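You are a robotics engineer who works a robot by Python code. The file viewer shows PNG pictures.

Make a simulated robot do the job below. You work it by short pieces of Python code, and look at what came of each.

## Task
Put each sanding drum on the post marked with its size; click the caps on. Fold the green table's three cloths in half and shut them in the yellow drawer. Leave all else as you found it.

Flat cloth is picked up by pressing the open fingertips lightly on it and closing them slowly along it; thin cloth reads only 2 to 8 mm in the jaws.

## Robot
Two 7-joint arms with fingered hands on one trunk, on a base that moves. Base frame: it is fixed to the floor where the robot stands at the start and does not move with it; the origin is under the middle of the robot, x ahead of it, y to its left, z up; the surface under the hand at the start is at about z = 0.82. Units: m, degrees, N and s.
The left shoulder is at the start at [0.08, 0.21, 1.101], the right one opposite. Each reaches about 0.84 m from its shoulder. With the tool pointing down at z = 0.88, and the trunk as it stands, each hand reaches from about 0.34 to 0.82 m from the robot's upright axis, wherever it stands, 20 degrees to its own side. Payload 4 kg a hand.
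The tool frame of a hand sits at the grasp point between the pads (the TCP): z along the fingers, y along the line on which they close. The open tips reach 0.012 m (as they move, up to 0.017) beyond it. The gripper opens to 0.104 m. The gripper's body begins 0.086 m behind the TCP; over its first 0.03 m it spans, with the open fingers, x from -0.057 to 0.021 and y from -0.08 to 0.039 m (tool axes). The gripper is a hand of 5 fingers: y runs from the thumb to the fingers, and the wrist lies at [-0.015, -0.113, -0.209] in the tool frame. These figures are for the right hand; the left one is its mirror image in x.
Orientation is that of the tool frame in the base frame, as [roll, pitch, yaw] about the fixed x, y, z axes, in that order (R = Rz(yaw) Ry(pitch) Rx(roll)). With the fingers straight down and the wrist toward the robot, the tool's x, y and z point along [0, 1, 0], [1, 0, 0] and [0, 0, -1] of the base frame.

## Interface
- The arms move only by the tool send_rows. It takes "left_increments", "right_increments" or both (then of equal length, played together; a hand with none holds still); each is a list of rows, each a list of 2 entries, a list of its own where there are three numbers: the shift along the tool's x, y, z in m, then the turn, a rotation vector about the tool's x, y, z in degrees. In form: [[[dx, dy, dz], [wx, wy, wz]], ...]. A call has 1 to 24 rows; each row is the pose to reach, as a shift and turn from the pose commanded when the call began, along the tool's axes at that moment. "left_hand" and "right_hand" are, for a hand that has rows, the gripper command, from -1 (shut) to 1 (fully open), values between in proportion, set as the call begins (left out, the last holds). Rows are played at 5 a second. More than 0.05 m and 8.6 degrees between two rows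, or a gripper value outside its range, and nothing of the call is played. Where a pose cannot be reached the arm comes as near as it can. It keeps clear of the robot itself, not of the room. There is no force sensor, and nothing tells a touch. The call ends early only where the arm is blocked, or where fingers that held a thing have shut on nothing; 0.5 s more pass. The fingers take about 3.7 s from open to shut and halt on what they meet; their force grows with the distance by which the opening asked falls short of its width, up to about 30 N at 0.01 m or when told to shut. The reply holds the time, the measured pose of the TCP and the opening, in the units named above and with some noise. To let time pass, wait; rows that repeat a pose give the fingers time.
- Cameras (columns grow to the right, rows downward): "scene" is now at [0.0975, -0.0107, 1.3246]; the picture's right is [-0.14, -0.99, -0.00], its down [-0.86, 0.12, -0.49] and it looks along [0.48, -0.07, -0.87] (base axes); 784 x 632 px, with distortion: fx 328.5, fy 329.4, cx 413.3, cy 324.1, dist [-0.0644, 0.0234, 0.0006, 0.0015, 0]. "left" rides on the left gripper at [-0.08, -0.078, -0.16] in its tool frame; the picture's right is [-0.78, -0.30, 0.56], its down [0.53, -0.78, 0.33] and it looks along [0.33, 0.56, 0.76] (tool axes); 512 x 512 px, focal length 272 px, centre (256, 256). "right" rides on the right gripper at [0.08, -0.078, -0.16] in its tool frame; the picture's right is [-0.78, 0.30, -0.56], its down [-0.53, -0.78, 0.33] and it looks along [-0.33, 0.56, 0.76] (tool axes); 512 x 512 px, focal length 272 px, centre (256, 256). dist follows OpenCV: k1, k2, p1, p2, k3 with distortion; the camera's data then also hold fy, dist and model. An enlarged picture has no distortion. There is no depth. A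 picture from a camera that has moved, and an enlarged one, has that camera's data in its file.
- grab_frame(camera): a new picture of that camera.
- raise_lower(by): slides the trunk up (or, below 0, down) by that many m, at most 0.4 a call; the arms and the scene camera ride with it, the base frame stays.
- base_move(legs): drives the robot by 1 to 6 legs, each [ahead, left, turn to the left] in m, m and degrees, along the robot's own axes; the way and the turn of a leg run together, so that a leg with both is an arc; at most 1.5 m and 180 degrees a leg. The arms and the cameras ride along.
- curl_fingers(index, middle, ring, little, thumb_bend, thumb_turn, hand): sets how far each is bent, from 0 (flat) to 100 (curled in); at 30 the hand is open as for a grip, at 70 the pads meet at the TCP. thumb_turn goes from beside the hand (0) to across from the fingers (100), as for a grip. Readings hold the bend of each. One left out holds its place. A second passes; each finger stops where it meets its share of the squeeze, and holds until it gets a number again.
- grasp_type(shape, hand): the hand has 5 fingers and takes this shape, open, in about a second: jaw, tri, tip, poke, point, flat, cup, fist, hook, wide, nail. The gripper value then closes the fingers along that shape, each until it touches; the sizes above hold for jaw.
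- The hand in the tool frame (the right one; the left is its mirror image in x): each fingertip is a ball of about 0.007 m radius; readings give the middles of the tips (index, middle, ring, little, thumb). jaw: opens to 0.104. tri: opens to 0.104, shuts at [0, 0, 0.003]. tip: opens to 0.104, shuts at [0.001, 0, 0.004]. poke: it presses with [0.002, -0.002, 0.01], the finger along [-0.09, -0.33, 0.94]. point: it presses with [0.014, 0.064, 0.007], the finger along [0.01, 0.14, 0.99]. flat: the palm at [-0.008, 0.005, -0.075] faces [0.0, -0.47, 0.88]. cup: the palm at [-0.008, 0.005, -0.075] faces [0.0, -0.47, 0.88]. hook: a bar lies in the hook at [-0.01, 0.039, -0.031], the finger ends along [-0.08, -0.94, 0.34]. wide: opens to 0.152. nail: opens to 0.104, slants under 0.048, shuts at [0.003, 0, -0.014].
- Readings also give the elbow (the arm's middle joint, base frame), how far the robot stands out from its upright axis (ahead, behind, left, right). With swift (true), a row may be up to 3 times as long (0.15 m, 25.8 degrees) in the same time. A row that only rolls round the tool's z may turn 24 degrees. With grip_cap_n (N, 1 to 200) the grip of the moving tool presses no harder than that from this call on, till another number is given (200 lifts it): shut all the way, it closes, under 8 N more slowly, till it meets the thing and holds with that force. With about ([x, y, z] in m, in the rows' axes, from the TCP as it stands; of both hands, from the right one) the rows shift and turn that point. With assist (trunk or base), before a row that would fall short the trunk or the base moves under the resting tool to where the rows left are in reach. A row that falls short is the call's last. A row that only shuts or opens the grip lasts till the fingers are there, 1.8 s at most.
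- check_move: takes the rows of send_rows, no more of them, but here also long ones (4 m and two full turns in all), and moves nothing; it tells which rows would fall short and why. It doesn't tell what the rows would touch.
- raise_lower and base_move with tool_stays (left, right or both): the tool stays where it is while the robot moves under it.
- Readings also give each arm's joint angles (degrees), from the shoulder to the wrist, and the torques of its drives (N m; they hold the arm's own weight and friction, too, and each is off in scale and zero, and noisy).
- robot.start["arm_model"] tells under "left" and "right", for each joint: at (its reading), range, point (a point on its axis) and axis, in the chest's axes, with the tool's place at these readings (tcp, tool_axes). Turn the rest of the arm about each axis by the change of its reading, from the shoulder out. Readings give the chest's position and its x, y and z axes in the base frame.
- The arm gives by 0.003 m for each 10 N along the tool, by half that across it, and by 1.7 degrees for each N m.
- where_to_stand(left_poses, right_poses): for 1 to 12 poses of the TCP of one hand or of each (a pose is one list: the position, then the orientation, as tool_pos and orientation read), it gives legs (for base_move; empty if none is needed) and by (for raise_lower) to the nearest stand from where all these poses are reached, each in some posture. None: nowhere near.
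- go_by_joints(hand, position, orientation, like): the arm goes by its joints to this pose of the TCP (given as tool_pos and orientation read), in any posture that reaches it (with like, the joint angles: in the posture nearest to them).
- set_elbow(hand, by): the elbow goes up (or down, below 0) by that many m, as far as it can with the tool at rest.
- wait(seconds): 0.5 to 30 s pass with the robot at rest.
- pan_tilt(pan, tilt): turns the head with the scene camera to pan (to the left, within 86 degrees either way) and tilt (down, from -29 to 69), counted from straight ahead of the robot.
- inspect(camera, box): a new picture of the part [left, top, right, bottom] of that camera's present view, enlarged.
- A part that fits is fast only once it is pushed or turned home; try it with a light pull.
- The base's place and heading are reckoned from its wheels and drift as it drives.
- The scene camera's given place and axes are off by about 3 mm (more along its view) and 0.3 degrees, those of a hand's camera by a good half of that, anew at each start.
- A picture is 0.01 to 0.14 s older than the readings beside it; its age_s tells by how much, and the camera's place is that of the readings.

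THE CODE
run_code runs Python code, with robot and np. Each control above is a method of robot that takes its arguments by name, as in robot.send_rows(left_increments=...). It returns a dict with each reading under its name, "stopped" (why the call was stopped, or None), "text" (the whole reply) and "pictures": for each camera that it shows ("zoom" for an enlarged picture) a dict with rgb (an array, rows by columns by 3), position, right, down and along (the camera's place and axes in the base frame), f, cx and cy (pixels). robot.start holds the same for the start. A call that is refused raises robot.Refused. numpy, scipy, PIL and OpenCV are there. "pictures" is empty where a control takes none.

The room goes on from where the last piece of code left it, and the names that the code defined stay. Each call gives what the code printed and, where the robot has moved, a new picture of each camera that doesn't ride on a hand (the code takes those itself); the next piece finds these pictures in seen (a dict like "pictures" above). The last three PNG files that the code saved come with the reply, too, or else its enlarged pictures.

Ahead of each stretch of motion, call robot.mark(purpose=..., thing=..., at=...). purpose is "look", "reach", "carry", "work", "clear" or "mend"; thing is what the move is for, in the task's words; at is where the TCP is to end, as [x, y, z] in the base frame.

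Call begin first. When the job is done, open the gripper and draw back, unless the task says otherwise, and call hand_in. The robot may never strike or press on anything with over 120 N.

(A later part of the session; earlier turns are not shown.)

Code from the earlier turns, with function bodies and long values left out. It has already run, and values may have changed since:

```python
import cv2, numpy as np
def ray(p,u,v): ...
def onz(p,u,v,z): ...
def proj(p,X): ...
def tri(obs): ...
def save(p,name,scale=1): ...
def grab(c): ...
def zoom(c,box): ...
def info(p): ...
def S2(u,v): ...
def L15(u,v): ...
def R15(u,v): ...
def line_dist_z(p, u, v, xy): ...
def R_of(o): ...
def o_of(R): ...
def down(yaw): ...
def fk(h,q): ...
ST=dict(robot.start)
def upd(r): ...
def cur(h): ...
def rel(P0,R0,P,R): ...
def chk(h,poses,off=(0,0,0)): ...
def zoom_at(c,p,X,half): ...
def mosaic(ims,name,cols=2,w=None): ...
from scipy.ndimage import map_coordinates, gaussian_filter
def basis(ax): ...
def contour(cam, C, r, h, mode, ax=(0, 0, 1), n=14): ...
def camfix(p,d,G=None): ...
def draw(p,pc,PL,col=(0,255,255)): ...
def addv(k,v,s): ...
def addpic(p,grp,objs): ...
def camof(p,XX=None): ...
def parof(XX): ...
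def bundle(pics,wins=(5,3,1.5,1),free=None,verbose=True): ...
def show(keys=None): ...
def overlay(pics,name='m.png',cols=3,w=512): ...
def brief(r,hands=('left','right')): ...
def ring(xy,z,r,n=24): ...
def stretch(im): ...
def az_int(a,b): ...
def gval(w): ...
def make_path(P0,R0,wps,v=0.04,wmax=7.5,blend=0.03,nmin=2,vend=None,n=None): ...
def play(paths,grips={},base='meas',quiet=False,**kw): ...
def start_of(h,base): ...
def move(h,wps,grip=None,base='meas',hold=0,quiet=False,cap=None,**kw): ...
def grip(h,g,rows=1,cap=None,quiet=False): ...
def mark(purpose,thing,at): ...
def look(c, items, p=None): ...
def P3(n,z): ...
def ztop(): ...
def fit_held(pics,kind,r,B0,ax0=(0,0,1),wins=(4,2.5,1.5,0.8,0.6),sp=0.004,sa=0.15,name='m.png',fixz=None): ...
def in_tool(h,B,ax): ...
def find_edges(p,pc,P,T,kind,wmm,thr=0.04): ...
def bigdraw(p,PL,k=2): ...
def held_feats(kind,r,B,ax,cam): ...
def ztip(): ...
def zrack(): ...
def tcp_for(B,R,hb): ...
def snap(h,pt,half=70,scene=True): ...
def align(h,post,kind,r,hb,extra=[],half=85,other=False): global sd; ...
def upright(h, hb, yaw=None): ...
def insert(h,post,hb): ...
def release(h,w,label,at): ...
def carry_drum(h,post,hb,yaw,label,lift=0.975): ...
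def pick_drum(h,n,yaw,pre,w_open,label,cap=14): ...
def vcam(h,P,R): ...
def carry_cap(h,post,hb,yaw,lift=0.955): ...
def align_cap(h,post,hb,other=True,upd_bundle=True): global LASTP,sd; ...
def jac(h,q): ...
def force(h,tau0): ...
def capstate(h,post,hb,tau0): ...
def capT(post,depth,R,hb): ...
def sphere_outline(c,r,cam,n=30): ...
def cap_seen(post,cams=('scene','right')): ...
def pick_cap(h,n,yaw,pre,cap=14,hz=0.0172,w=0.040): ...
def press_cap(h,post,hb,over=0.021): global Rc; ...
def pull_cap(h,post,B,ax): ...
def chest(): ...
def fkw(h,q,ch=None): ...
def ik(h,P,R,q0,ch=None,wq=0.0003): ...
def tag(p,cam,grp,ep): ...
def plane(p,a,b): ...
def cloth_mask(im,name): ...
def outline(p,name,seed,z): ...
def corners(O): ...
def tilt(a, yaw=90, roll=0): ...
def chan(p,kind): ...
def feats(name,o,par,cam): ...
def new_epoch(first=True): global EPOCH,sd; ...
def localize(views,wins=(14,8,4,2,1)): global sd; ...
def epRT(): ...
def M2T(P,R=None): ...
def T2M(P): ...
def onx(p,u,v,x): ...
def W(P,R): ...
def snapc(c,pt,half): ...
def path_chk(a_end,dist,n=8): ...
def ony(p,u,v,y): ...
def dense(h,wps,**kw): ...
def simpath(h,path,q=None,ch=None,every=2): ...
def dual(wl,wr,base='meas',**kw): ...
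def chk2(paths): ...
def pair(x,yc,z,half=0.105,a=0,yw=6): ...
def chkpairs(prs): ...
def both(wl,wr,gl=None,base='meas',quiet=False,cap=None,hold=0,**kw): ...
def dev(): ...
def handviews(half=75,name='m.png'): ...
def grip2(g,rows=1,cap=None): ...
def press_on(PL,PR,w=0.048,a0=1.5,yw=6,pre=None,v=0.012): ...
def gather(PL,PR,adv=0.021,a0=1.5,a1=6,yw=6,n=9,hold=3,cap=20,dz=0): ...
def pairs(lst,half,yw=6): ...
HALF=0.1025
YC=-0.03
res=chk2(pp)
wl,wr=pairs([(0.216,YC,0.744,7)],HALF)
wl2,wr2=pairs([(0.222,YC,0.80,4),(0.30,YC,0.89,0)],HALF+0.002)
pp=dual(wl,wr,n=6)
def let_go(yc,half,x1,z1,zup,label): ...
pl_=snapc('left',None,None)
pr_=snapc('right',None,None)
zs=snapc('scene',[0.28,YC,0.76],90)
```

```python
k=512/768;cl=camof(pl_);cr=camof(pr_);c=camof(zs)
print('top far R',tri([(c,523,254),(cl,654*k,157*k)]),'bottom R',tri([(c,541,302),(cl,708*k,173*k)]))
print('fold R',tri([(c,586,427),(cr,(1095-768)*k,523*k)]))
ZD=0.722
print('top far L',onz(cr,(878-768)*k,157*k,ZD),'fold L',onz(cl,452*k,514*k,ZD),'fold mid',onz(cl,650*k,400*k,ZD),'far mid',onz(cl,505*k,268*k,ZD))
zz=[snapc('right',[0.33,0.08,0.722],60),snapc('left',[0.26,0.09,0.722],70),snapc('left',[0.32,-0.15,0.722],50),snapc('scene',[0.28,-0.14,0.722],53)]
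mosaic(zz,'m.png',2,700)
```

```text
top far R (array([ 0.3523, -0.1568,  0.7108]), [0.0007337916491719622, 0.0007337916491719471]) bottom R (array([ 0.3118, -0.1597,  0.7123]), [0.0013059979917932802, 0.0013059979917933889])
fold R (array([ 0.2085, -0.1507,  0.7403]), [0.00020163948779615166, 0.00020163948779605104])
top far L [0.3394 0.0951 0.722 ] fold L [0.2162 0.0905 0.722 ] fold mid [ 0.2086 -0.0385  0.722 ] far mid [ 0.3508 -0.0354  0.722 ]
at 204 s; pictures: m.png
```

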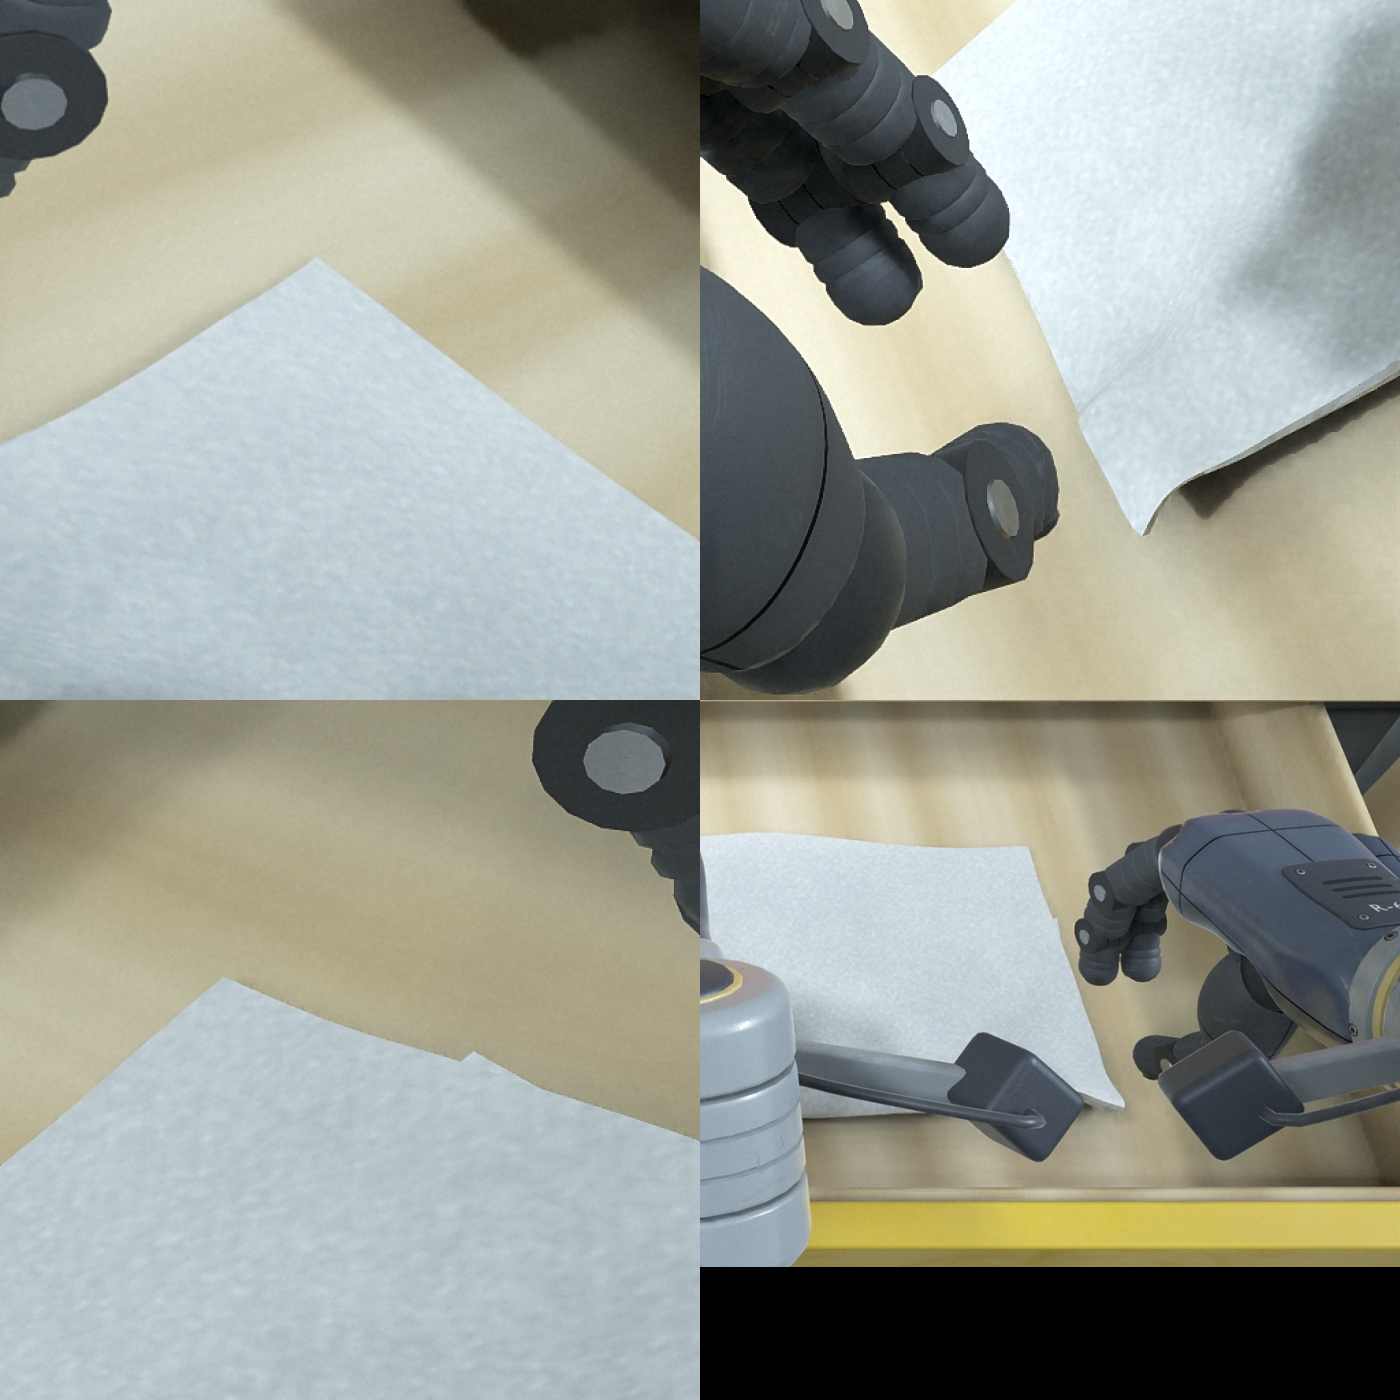

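```python
print('left junction',ony(cl,251*k,560*k,0.202),ony(cl,255*k,720*k,0.202))
print('right junction',ony(cr,(1284-768)*k,560*k,-0.2606),ony(cr,(1287-768)*k,690*k,-0.2606))
c3=camof(zz[2]);c4=camof(zz[3]);q=512/700;q2=784/700
print(tri([(c3,224*q,277*q),(c4,329*q2,147*q2)]),tri([(c3,474*q,351*q),(c4,357*q2,218*q2)]))
print([ (onz(c4,329*q2,147*q2,z),onz(c4,357*q2,218*q2,z)) for z in (0.72,)])
def stereo_floor(pa,pb,region,zs):
    ga=cv2.cvtColor(pa['rgb'],cv2.COLOR_RGB2GRAY).astype(np.float32);gb=cv2.cvtColor(pb['rgb'],cv2.COLOR_RGB2GRAY).astype(np.float32)
    xs,ys=np.meshgrid(np.arange(region[0],region[1],0.0005),np.arange(region[2],region[3],0.0005));out=[]
    for z in zs:
        P=np.stack([xs.ravel(),ys.ravel(),np.full(xs.size,z)],1);ims=[]
        for p,g in((pa,ga),(pb,gb)):
            uv=proj(camof(p),P)-0.5;i=map_coordinates(g,[uv[:,1],uv[:,0]],order=1).reshape(xs.shape);i=gaussian_filter(i,1)-gaussian_filter(i,6);ims.append(i/i.std())
        out.append((ims[0]*ims[1]).mean())
    return np.array(out)
pa=snapc('left',[0.29,-0.03,0.722],55);pb=snapc('right',[0.29,-0.03,0.722],55)
zs_=np.arange(0.708,0.736,0.001);sc=stereo_floor(pa,pb,(0.265,0.315,-0.055,-0.005),zs_);print(zs_[sc.argmax()],sc.round(2))
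```

```text
left junction [0.2382 0.202  0.7839] [0.1576 0.202  0.794 ]
right junction [ 0.2395 -0.2606  0.7835] [ 0.1709 -0.2606  0.7966]
(array([ 0.3505, -0.1553,  0.7129]), [0.0008506343565368418, 0.000850634356536861]) (array([ 0.3122, -0.1598,  0.7122]), [0.0012669645928901352, 0.0012669645928902497])
[(array([ 0.3465, -0.1509,  0.72  ]), array([ 0.3086, -0.1548,  0.72  ]))]
0.715 [0.15 0.17 0.19 0.21 0.23 0.24 0.25 0.26 0.26 0.26 0.25 0.24 0.24 0.24 0.24 0.24 0.23 0.23 0.23 0.22 0.22 0.22 0.21 0.21 0.19 0.16 0.14 0.12 0.11]
at 204 s; pictures: 616_zoom.png, 618_zoom.png
```

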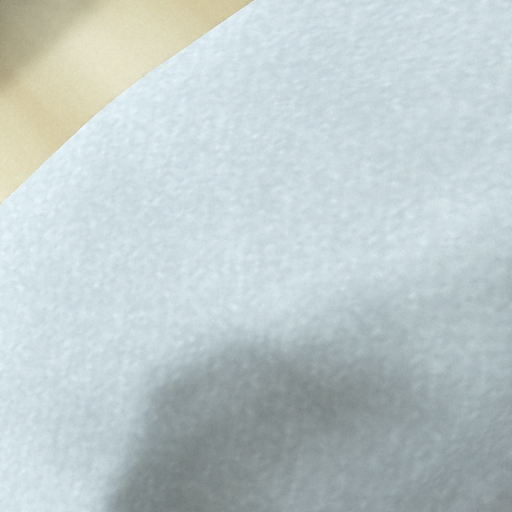

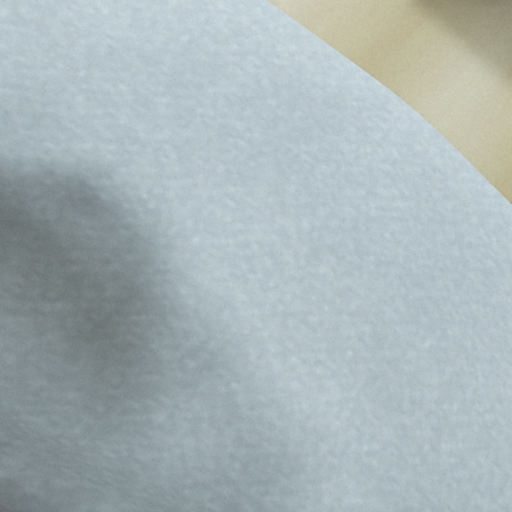

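```python
za=snapc('left',[0.19,0.19,0.73],70);zb=snapc('right',[0.19,-0.25,0.73],70)
def lines_for(y): return [np.array([[x,y,z] for x in np.arange(0.15,0.26,0.01)]) for z in (0.71,0.72)]
def boost(im): 
    f=im.astype(np.float32);g=f.mean(2,keepdims=True);b=gaussian_filter(g,(20,20,0));return np.clip(f/b*110+(g-b)*3,0,255).astype(np.uint8)
mosaic([draw(boost(za['rgb']),camof(za),lines_for(0.202),(255,0,0)),draw(boost(zb['rgb']),camof(zb),lines_for(-0.2606),(255,0,0))],'m.png',2,768)
```

```text
at 204 s; pictures: m.png
```

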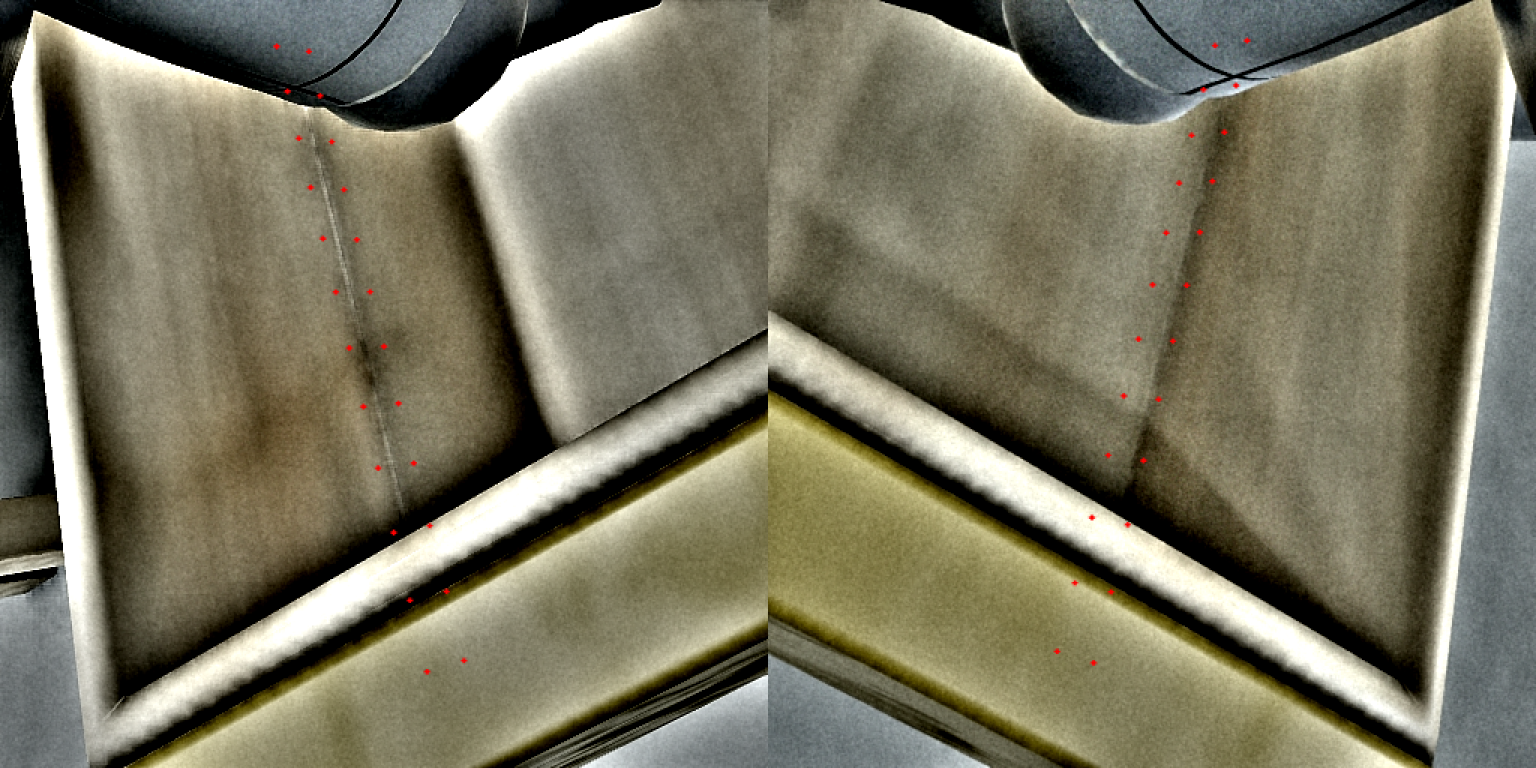

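```python
Rm=tilt(10,96);TH=np.array([0,-0.027,0.003])
def thumb_at(x,y,z): 
    o=Rm@TH;return W([x-o[0],y-o[1],z],Rm)
mark('mend','white cloth',thumb_at(0.216,-0.125,0.7348)[0])
wp=[thumb_at(0.248,-0.125,0.765),thumb_at(0.248,-0.125,0.7348)]
print(chk('right',wp+[thumb_at(0.214,-0.125,0.7348)])['text'].split('\n')[0])
r=move('right',wp,grip=gval(0.040),v=0.02,blend=0.015);dev()
zz=[snapc('right',[0.25,-0.125,0.72],90),snapc('scene',[0.27,-0.12,0.722],53)];mosaic(zz,'m.png',2,700)
```

```text
every row is in reach
t 206.1 stopped None
  right [0.2749, -0.1286, 0.7351] [170.1, 0.1, 95.6] w 0.0406 elb [-0.107, 0.024, 0.874] q [81.0, -6.8, -44.7, 100.4, 29.4, -62.0, -50.2]
  left model pos [0.2197 0.073  0.8103] cmd-meas [ 0.324  -0.5397 -0.3   ] w 0.0203 tips [[-0.0087, 0.0185, 0.004], [0.0072, 0.0188, 0.004], [-0.0001, -0.0204, 0.0034]] F [-5.   2.8 -4.4]
  right model pos [ 0.2741 -0.1224  0.7351] cmd-meas [-0.1953  0.126  -0.3   ] w 0.0406 tips [[0.0085, 0.0262, 0.0036], [-0.0093, 0.0266, 0.004], [0.0004, -0.0277, 0.0031]] F [-19.9  18.4  10.7]
at 206 s; pictures: scene, m.png
```

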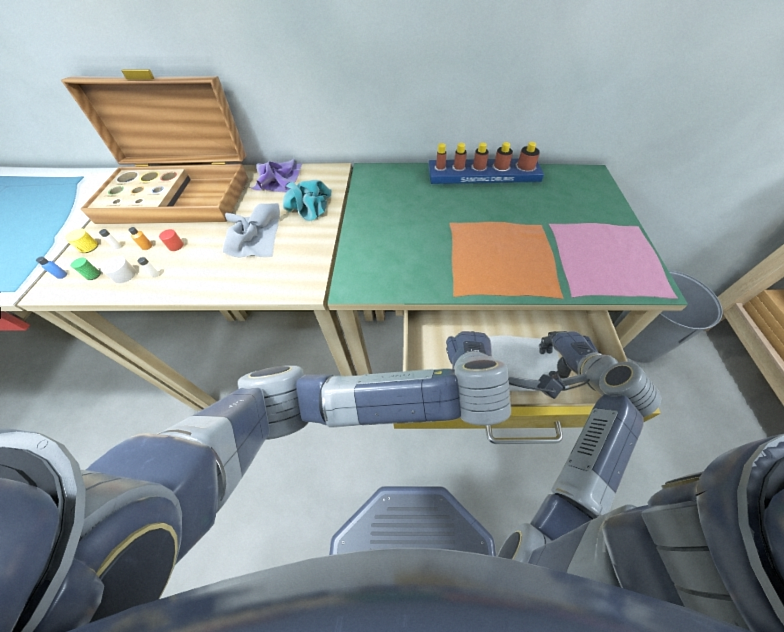

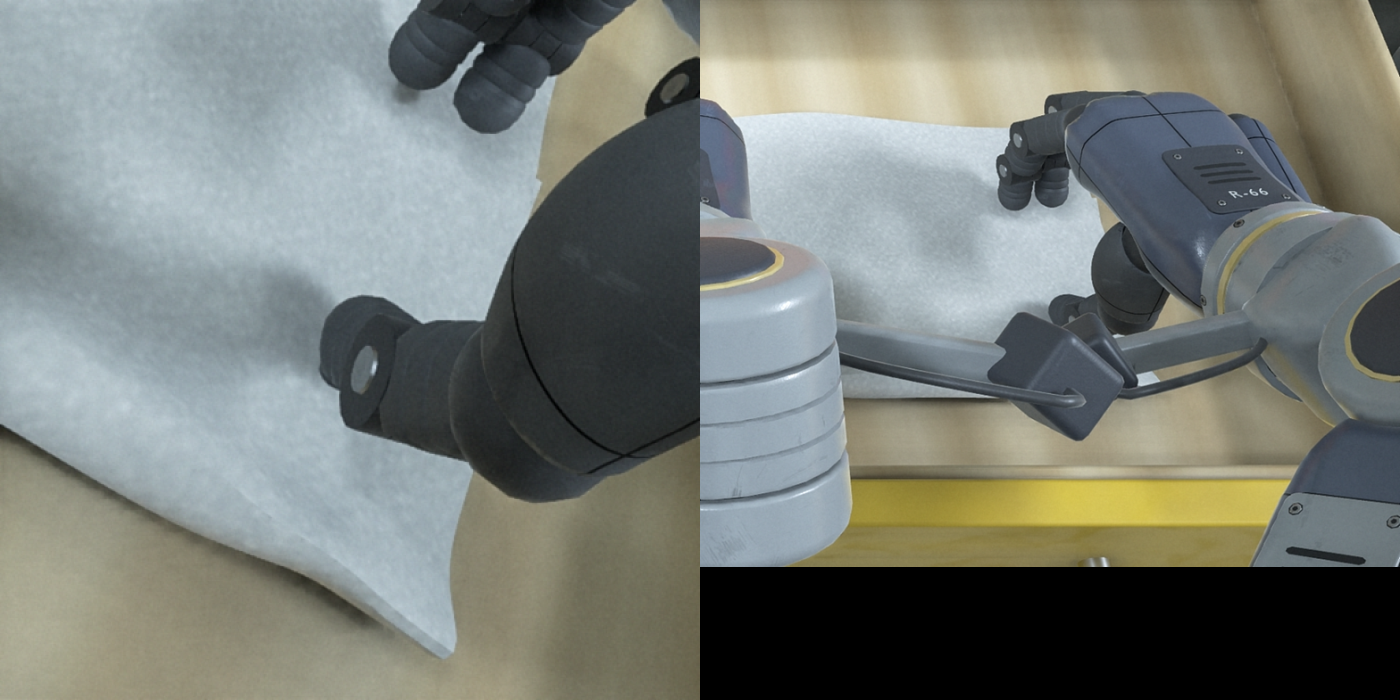

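```python
r=move('right',[thumb_at(0.246,-0.125,0.7338),thumb_at(0.216,-0.126,0.7338)],base='cmd',v=0.007,blend=0.002);dev()
zz=[snapc('right',[0.26,-0.125,0.72],110),snapc('scene',[0.27,-0.12,0.722],53),snapc('left',[0.31,-0.14,0.722],60)];mosaic(zz,'m.png',3,600)
```

```text
t 207.8 stopped None
  right [0.2431, -0.1288, 0.7354] [170.2, 0.2, 95.7] w 0.0419 elb [-0.1049, 0.063, 0.882] q [85.5, -13.9, -40.4, 104.7, 30.2, -66.6, -59.8]
  left model pos [0.2199 0.0731 0.8102] cmd-meas [ 0.124  -0.6397 -0.2   ] w 0.0203 tips [[-0.0087, 0.0185, 0.004], [0.0072, 0.0188, 0.004], [-0.0001, -0.0204, 0.0034]] F [-5.6  3.7 -2.8]
  right model pos [ 0.2423 -0.1228  0.7354] cmd-meas [-0.3997 -0.5188 -1.6   ] w 0.0419 tips [[0.0085, 0.0262, 0.0036], [-0.0093, 0.0266, 0.004], [-0.0006, -0.03, 0.0032]] F [-21.1  22.   12.4]
at 208 s; pictures: scene, m.png
```

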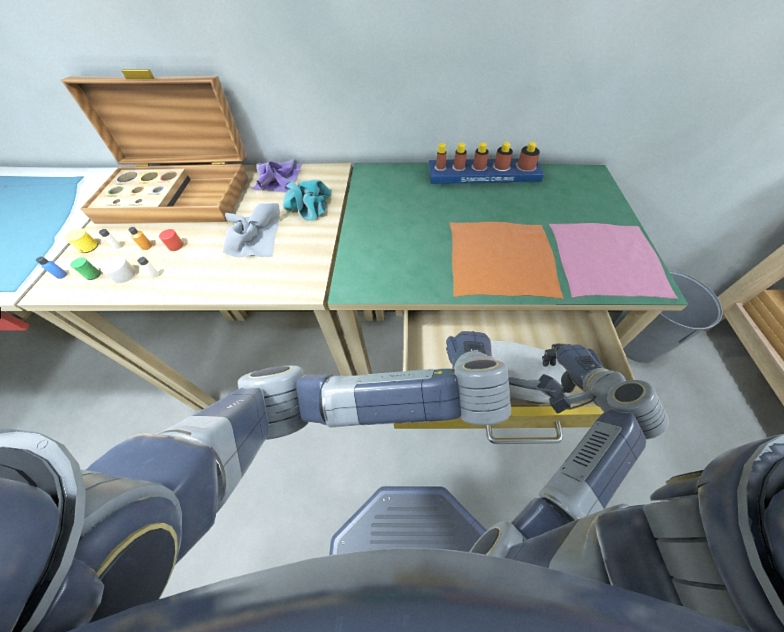

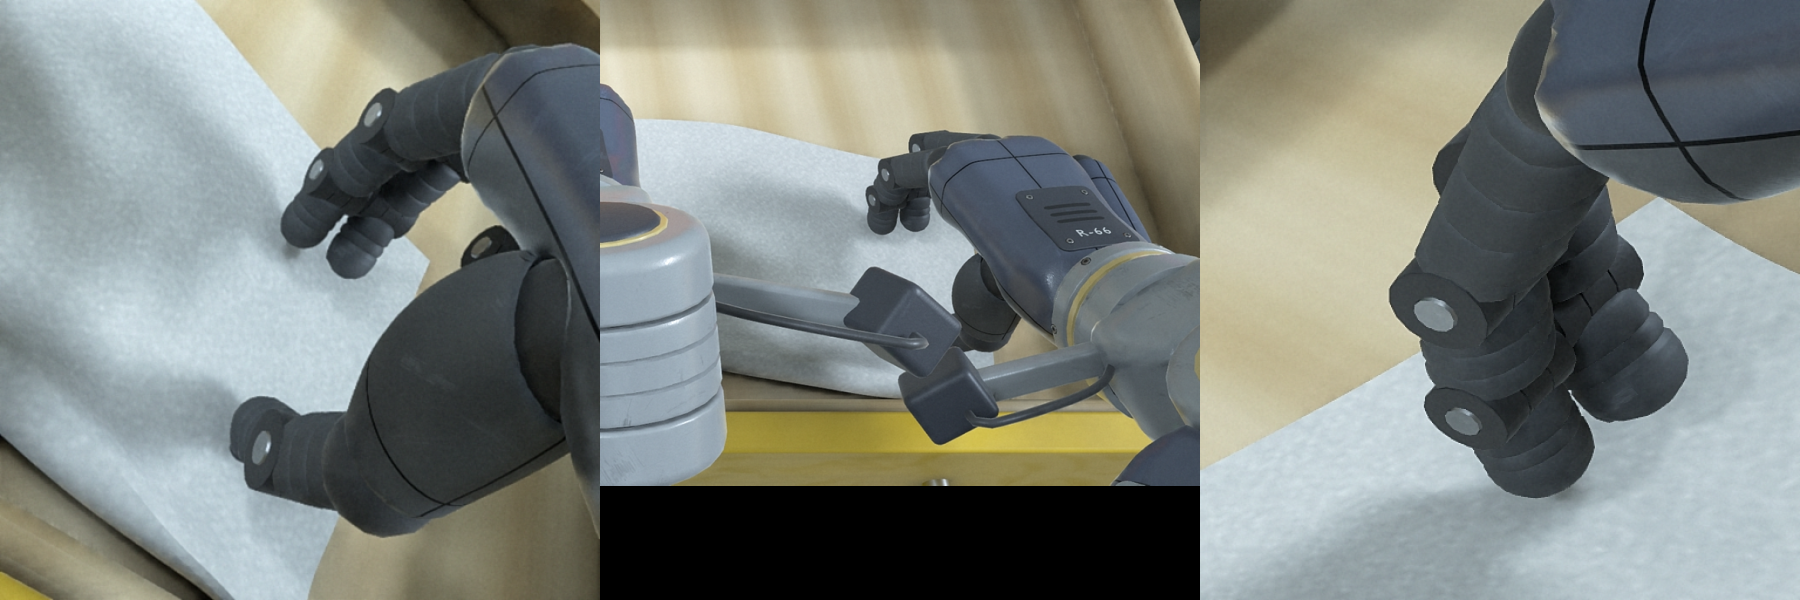

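```python
r=move('right',[W([0.24,-0.135,0.81],tilt(4,96))],v=0.03)
pl_=snapc('left',None,None);pr_=snapc('right',None,None);zs=snapc('scene',[0.26,-0.08,0.74],70);save(zs,'s.png')
mosaic([pl_,pr_],'m.png',2,768)
```

```text
t 209.5 stopped None
  right [0.2402, -0.1419, 0.8075] [176.1, 0.0, 95.6] w 0.0406 elb [-0.102, -0.011, 0.87] q [81.9, -0.1, -45.9, 113.8, 26.3, -81.8, -38.2]
at 210 s; pictures: scene, s.png, m.png
```

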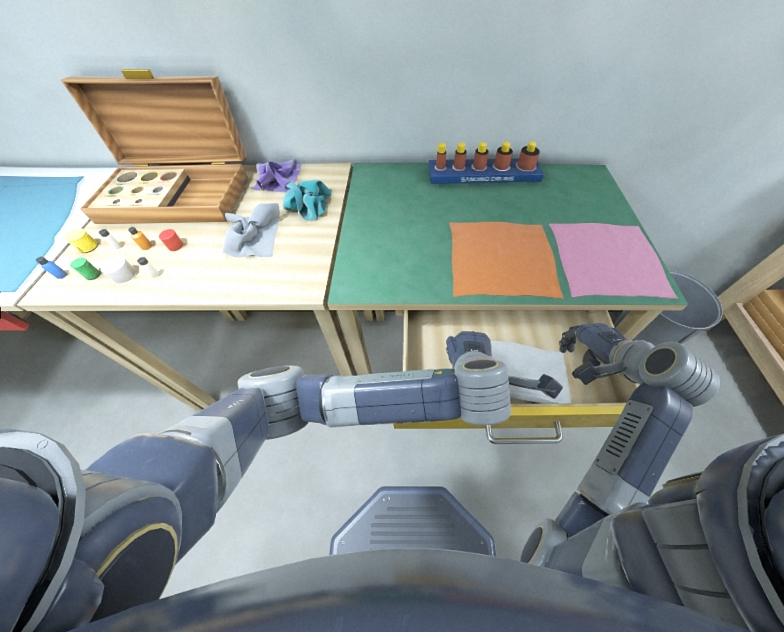

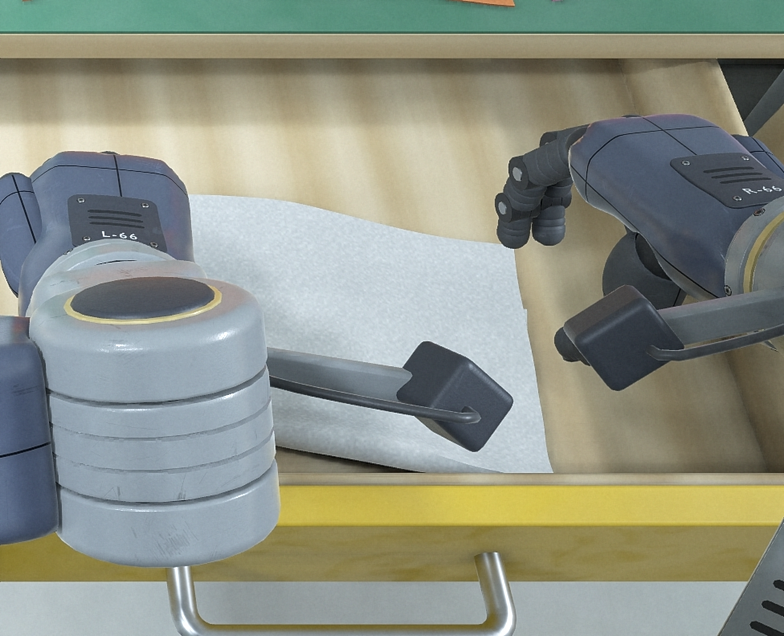

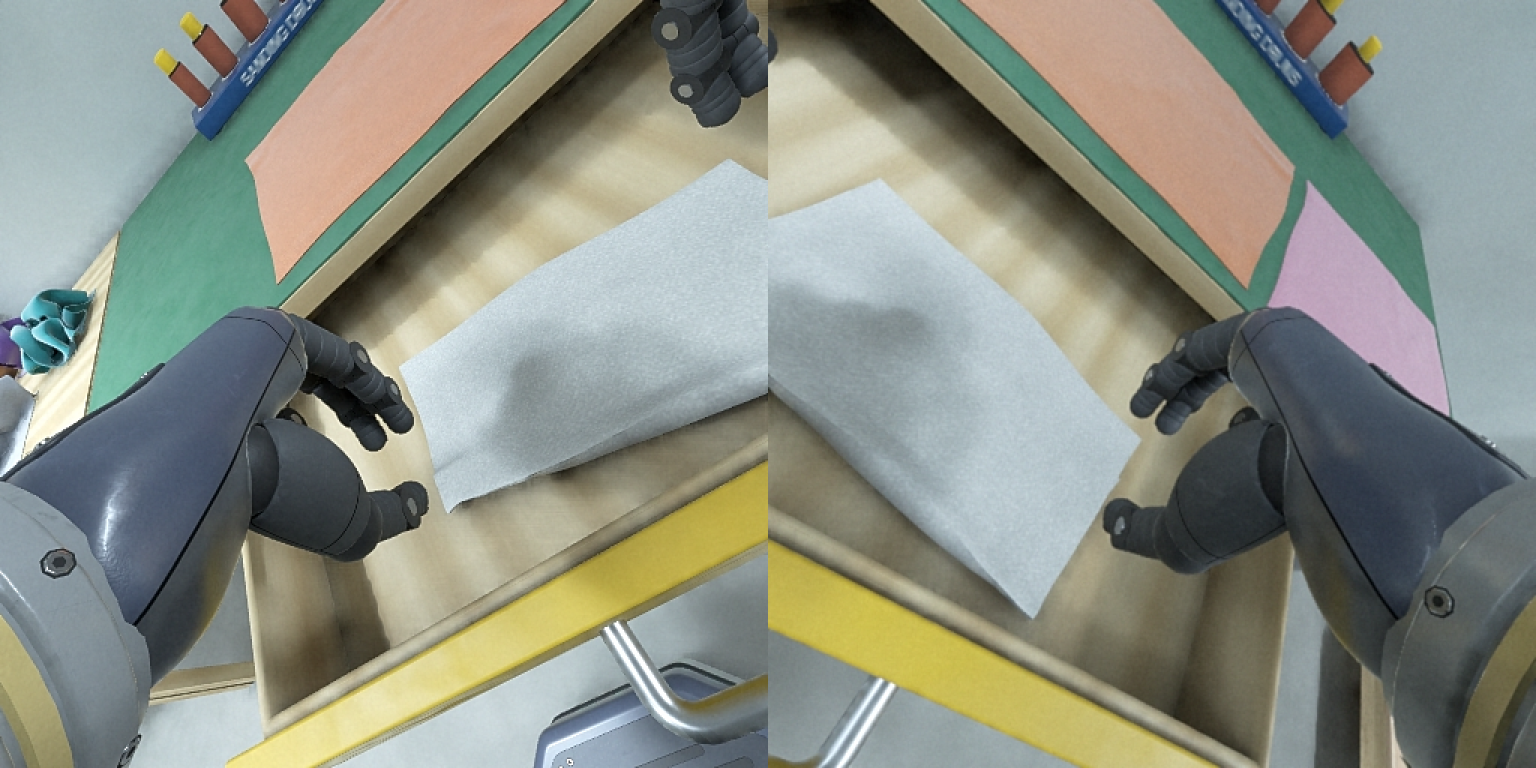

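```python
k=512/768;cl=camof(pl_);cr=camof(pr_);ZD=0.718
for n,(u,v) in dict(top=(1141,440),bot=(1119,484),fold=(1032,619),edge1=(1105,405),edge2=(1060,352),edge3=(1025,305),topL=(881,179)).items(): print(n,onz(cr,(u-768)*k,v*k,ZD))
print(onz(cl,401*k,366*k,ZD),onz(cl,450*k,513*k,ZD))
zz=[snapc('right',[0.28,-0.15,0.72],60),snapc('right',[0.2,-0.14,0.72],60)];mosaic(zz,'m.png',2,700)
```

```text
top [ 0.307  -0.1671  0.718 ]
bot [ 0.267  -0.1657  0.718 ]
fold [ 0.1731 -0.1524  0.718 ]
edge1 [ 0.3125 -0.1292  0.718 ]
edge2 [ 0.3254 -0.0802  0.718 ]
edge3 [ 0.3394 -0.0406  0.718 ]
topL [0.3469 0.0782 0.718 ]
[0.3442 0.0747 0.718 ] [0.219  0.0928 0.718 ]
at 210 s; pictures: m.png
```

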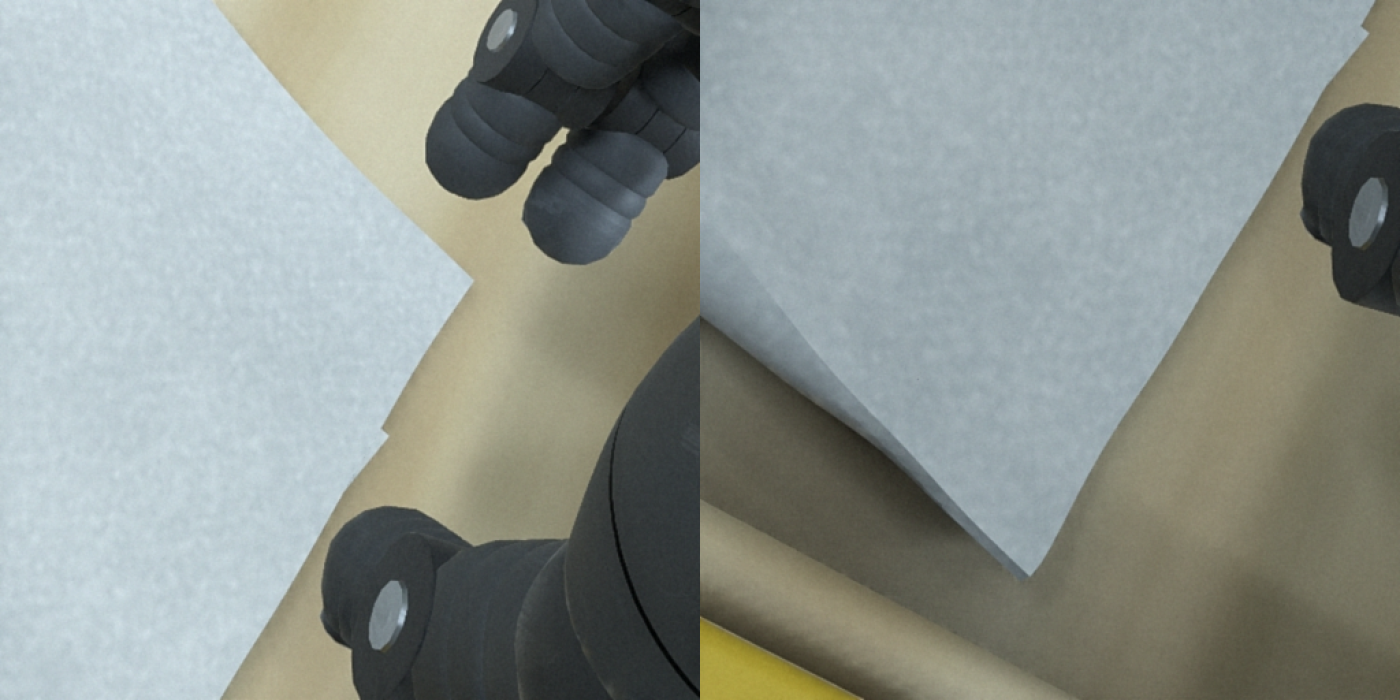

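```python
p=snapc('scene',None,None);z=snapc('scene',[0.26,-0.03,0.72],110)
zz=[snapc(h,None,None) for h in('left','right')]
save(p,'a.png') if False else None
mosaic([p,z],'m1.png',2,784);mosaic(zz,'m2.png',2,700)
print(TH,Rm, ST.keys())
```

```text
[ 0.    -0.027  0.003] [[-0.1045  0.9794  0.1727]
 [ 0.9945  0.1029  0.0182]
 [ 0.      0.1736 -0.9848]] dict_keys(['stopped', 'text', 'time_s', 'left_tool_pos', 'left_orientation', 'left_grip_width', 'left_shape', 'left_bend', 'left_fingertips', 'left_joint angles', 'left_joint torques', 'left_elbow', 'right_tool_pos', 'right_orientation', 'right_grip_width', 'right_shape', 'right_bend', 'right_fingertips', 'right_joint angles', 'right_joint torques', 'right_elbow', 'trunk travel left (down, up)', 'robot x, y, heading', 'stands out', 'chest position', 'chest axes', 'head pan, tilt', 'pictures', 'arm_model', "right joints allow a turn about the tool's z of", "left joints allow a turn about the tool's z of"])
at 210 s; pictures: m1.png, m2.png
```

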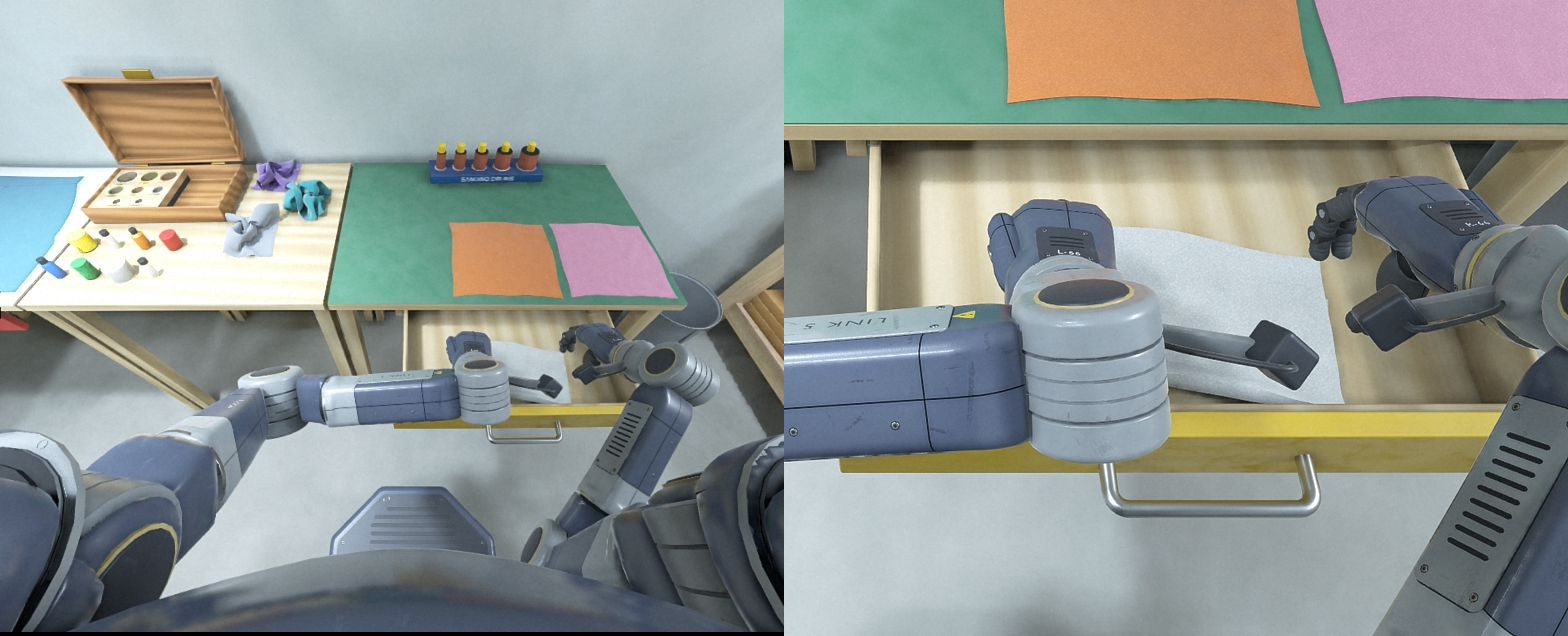

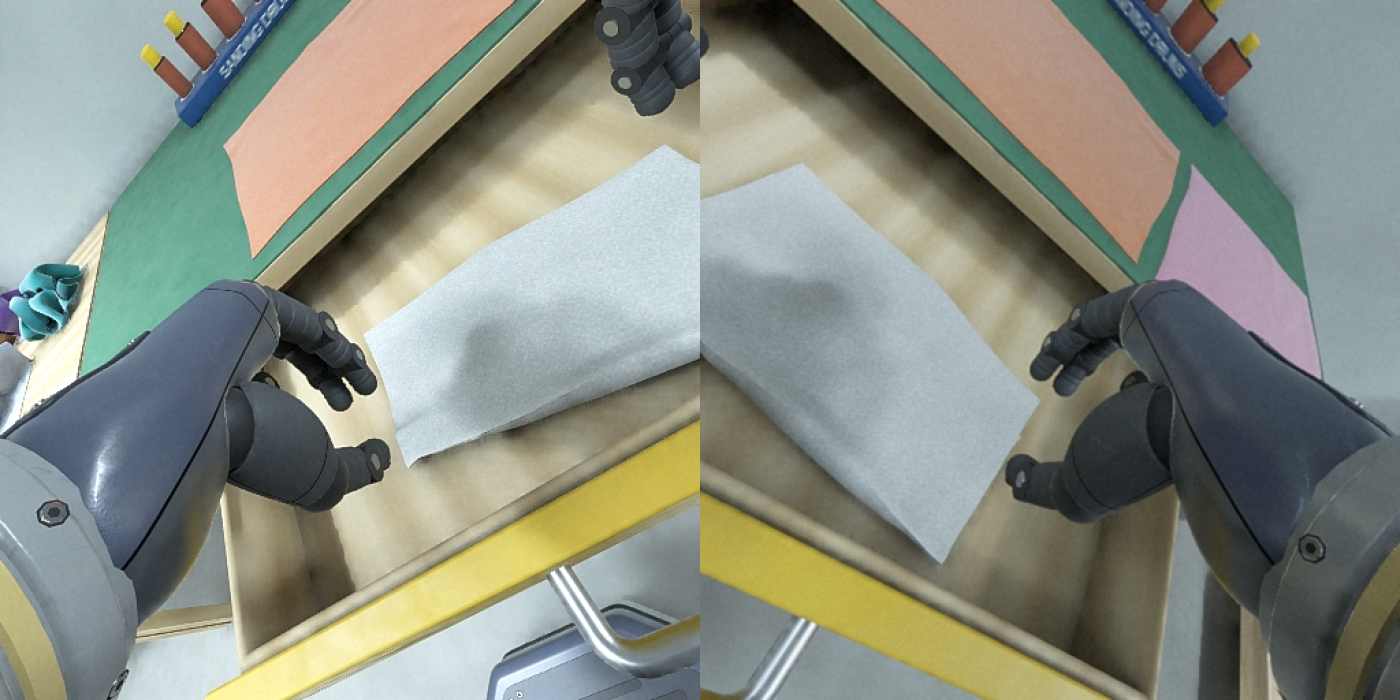

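```python
print(ST['right_fingertips'],ST['right_bend'])
Rm=tilt(15,96);TH=np.array(ST['right_fingertips'][4])
def ball_at(x,y,z):
    o=Rm@TH;return W(np.array([x,y,z])-o,Rm)
wps=[ball_at(0.262,-0.141,0.755),ball_at(0.304,-0.142,0.738),ball_at(0.304,-0.142,0.7238),ball_at(0.277,-0.139,0.7238),ball_at(0.268,-0.139,0.75)]
print([T2M(w[0]) for w in wps])
print(chk('right',wps)['text'])
```

```text
[[0.0085, 0.0262, 0.0036], [-0.0093, 0.0266, 0.004], [-0.0251, -0.0069, -0.0547], [-0.036, -0.008, -0.062], [-0.0003, -0.0276, 0.0031]] [55.0, 55.0, 95.0, 96.0, 54.0, 100.0]
[array([ 0.2877, -0.138 ,  0.7651]), array([ 0.3297, -0.139 ,  0.7481]), array([ 0.3297, -0.139 ,  0.7339]), array([ 0.3027, -0.136 ,  0.7339]), array([ 0.2937, -0.136 ,  0.7601])]
every row is in reach
right fingertips at the last pose, as now bent (base frame): [[0.321, -0.131, 0.763], [0.323, -0.149, 0.763], [0.276, -0.17, 0.811], [0.275, -0.181, 0.818], [0.269, -0.145, 0.75]]
at 210 s; pictures: scene
```

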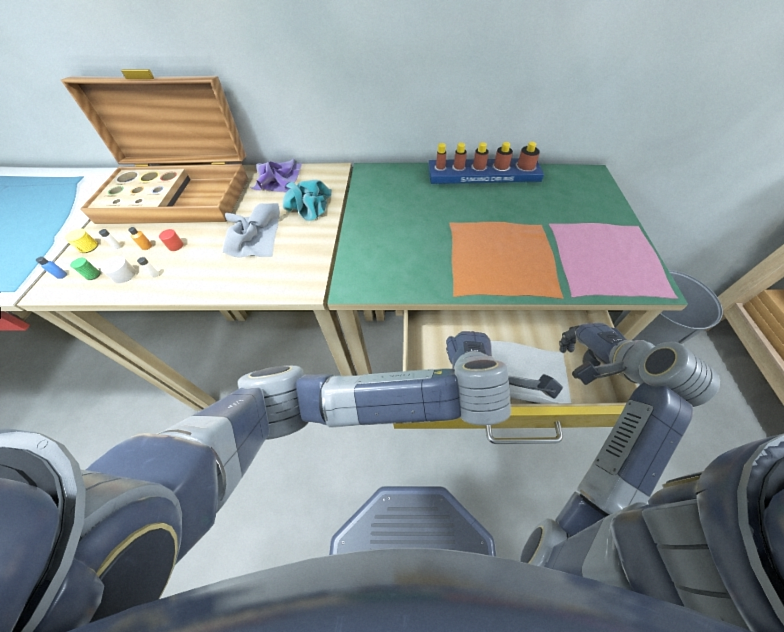

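```python
mark('mend','white cloth',wps[2][0])
r=move('right',wps[:3],v=0.022,blend=0.012)
TAU=globals().get('TAU');dev()
zz=[snapc('right',[0.29,-0.14,0.72],80),snapc('left',[0.29,-0.14,0.72],70)];mosaic(zz,'m.png',2,700)
```

```text
t 211.6 stopped None
  right [0.3305, -0.1461, 0.7368] [164.9, -0.2, 95.7] w 0.0403 elb [-0.097, -0.04, 0.87] q [75.7, 5.3, -48.2, 90.2, 37.6, -52.0, -44.2]
  left model pos [0.2193 0.0731 0.8104] cmd-meas [ 0.724  -0.6397 -0.4   ] w 0.0203 tips [[-0.0087, 0.0185, 0.004], [0.0072, 0.0188, 0.004], [-0.0001, -0.0204, 0.0034]] F [-4.5  3.1 -4. ]
  right model pos [ 0.3298 -0.1396  0.7368] cmd-meas [-0.1189  0.632  -2.8622] w 0.0403 tips [[0.0085, 0.0262, 0.0036], [-0.0093, 0.0266, 0.004], [-0.0001, -0.0255, 0.0023]] F [-20.8  14.2   3.8]
at 212 s; pictures: scene, m.png
```

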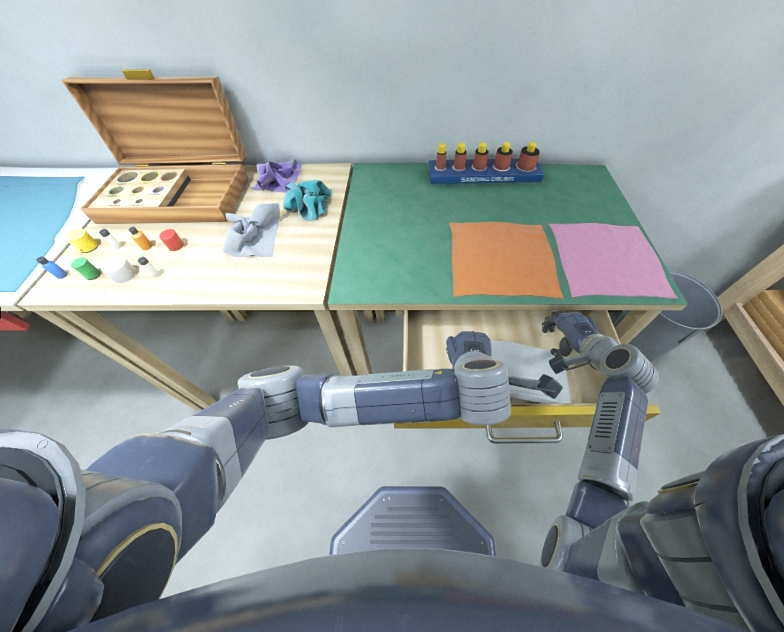

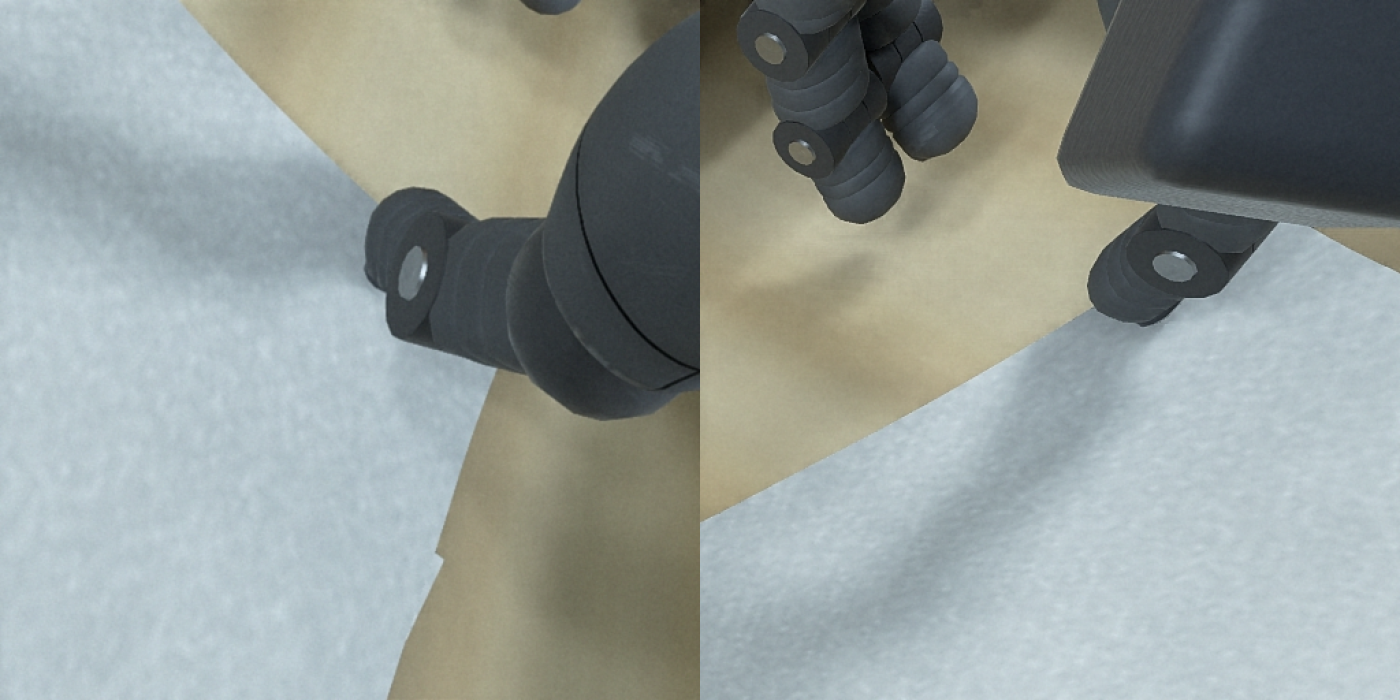

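```python
w1=[ball_at(0.300,-0.1415,0.7258),ball_at(0.276,-0.139,0.7258)]
mark('work','white cloth',w1[-1][0])
r=move('right',w1,base='cmd',v=0.005,blend=0.002)
dev()
zz=[snapc('right',[0.26,-0.12,0.72],110),snapc('left',[0.26,-0.12,0.72],100)];mosaic(zz,'m.png',2,700)
```

```text
t 213.4 stopped None
  right [0.3042, -0.1426, 0.738] [164.9, -0.2, 95.8] w 0.0411 elb [-0.103, -0.004, 0.87] q [79.1, -1.5, -44.7, 95.0, 37.3, -56.3, -51.4]
  left model pos [0.2198 0.073  0.8102] cmd-meas [ 0.224  -0.5397 -0.2   ] w 0.0203 tips [[-0.0087, 0.0185, 0.004], [0.0072, 0.0188, 0.004], [-0.0001, -0.0204, 0.0034]] F [-5.4  3.6 -3.2]
  right model pos [ 0.3035 -0.1363  0.738 ] cmd-meas [-1.804   0.2678 -2.0622] w 0.0411 tips [[0.0085, 0.0262, 0.0036], [-0.0093, 0.0266, 0.004], [0.0, -0.0288, 0.0032]] F [-26.2  17.    9.4]
at 213 s; pictures: scene, m.png
```

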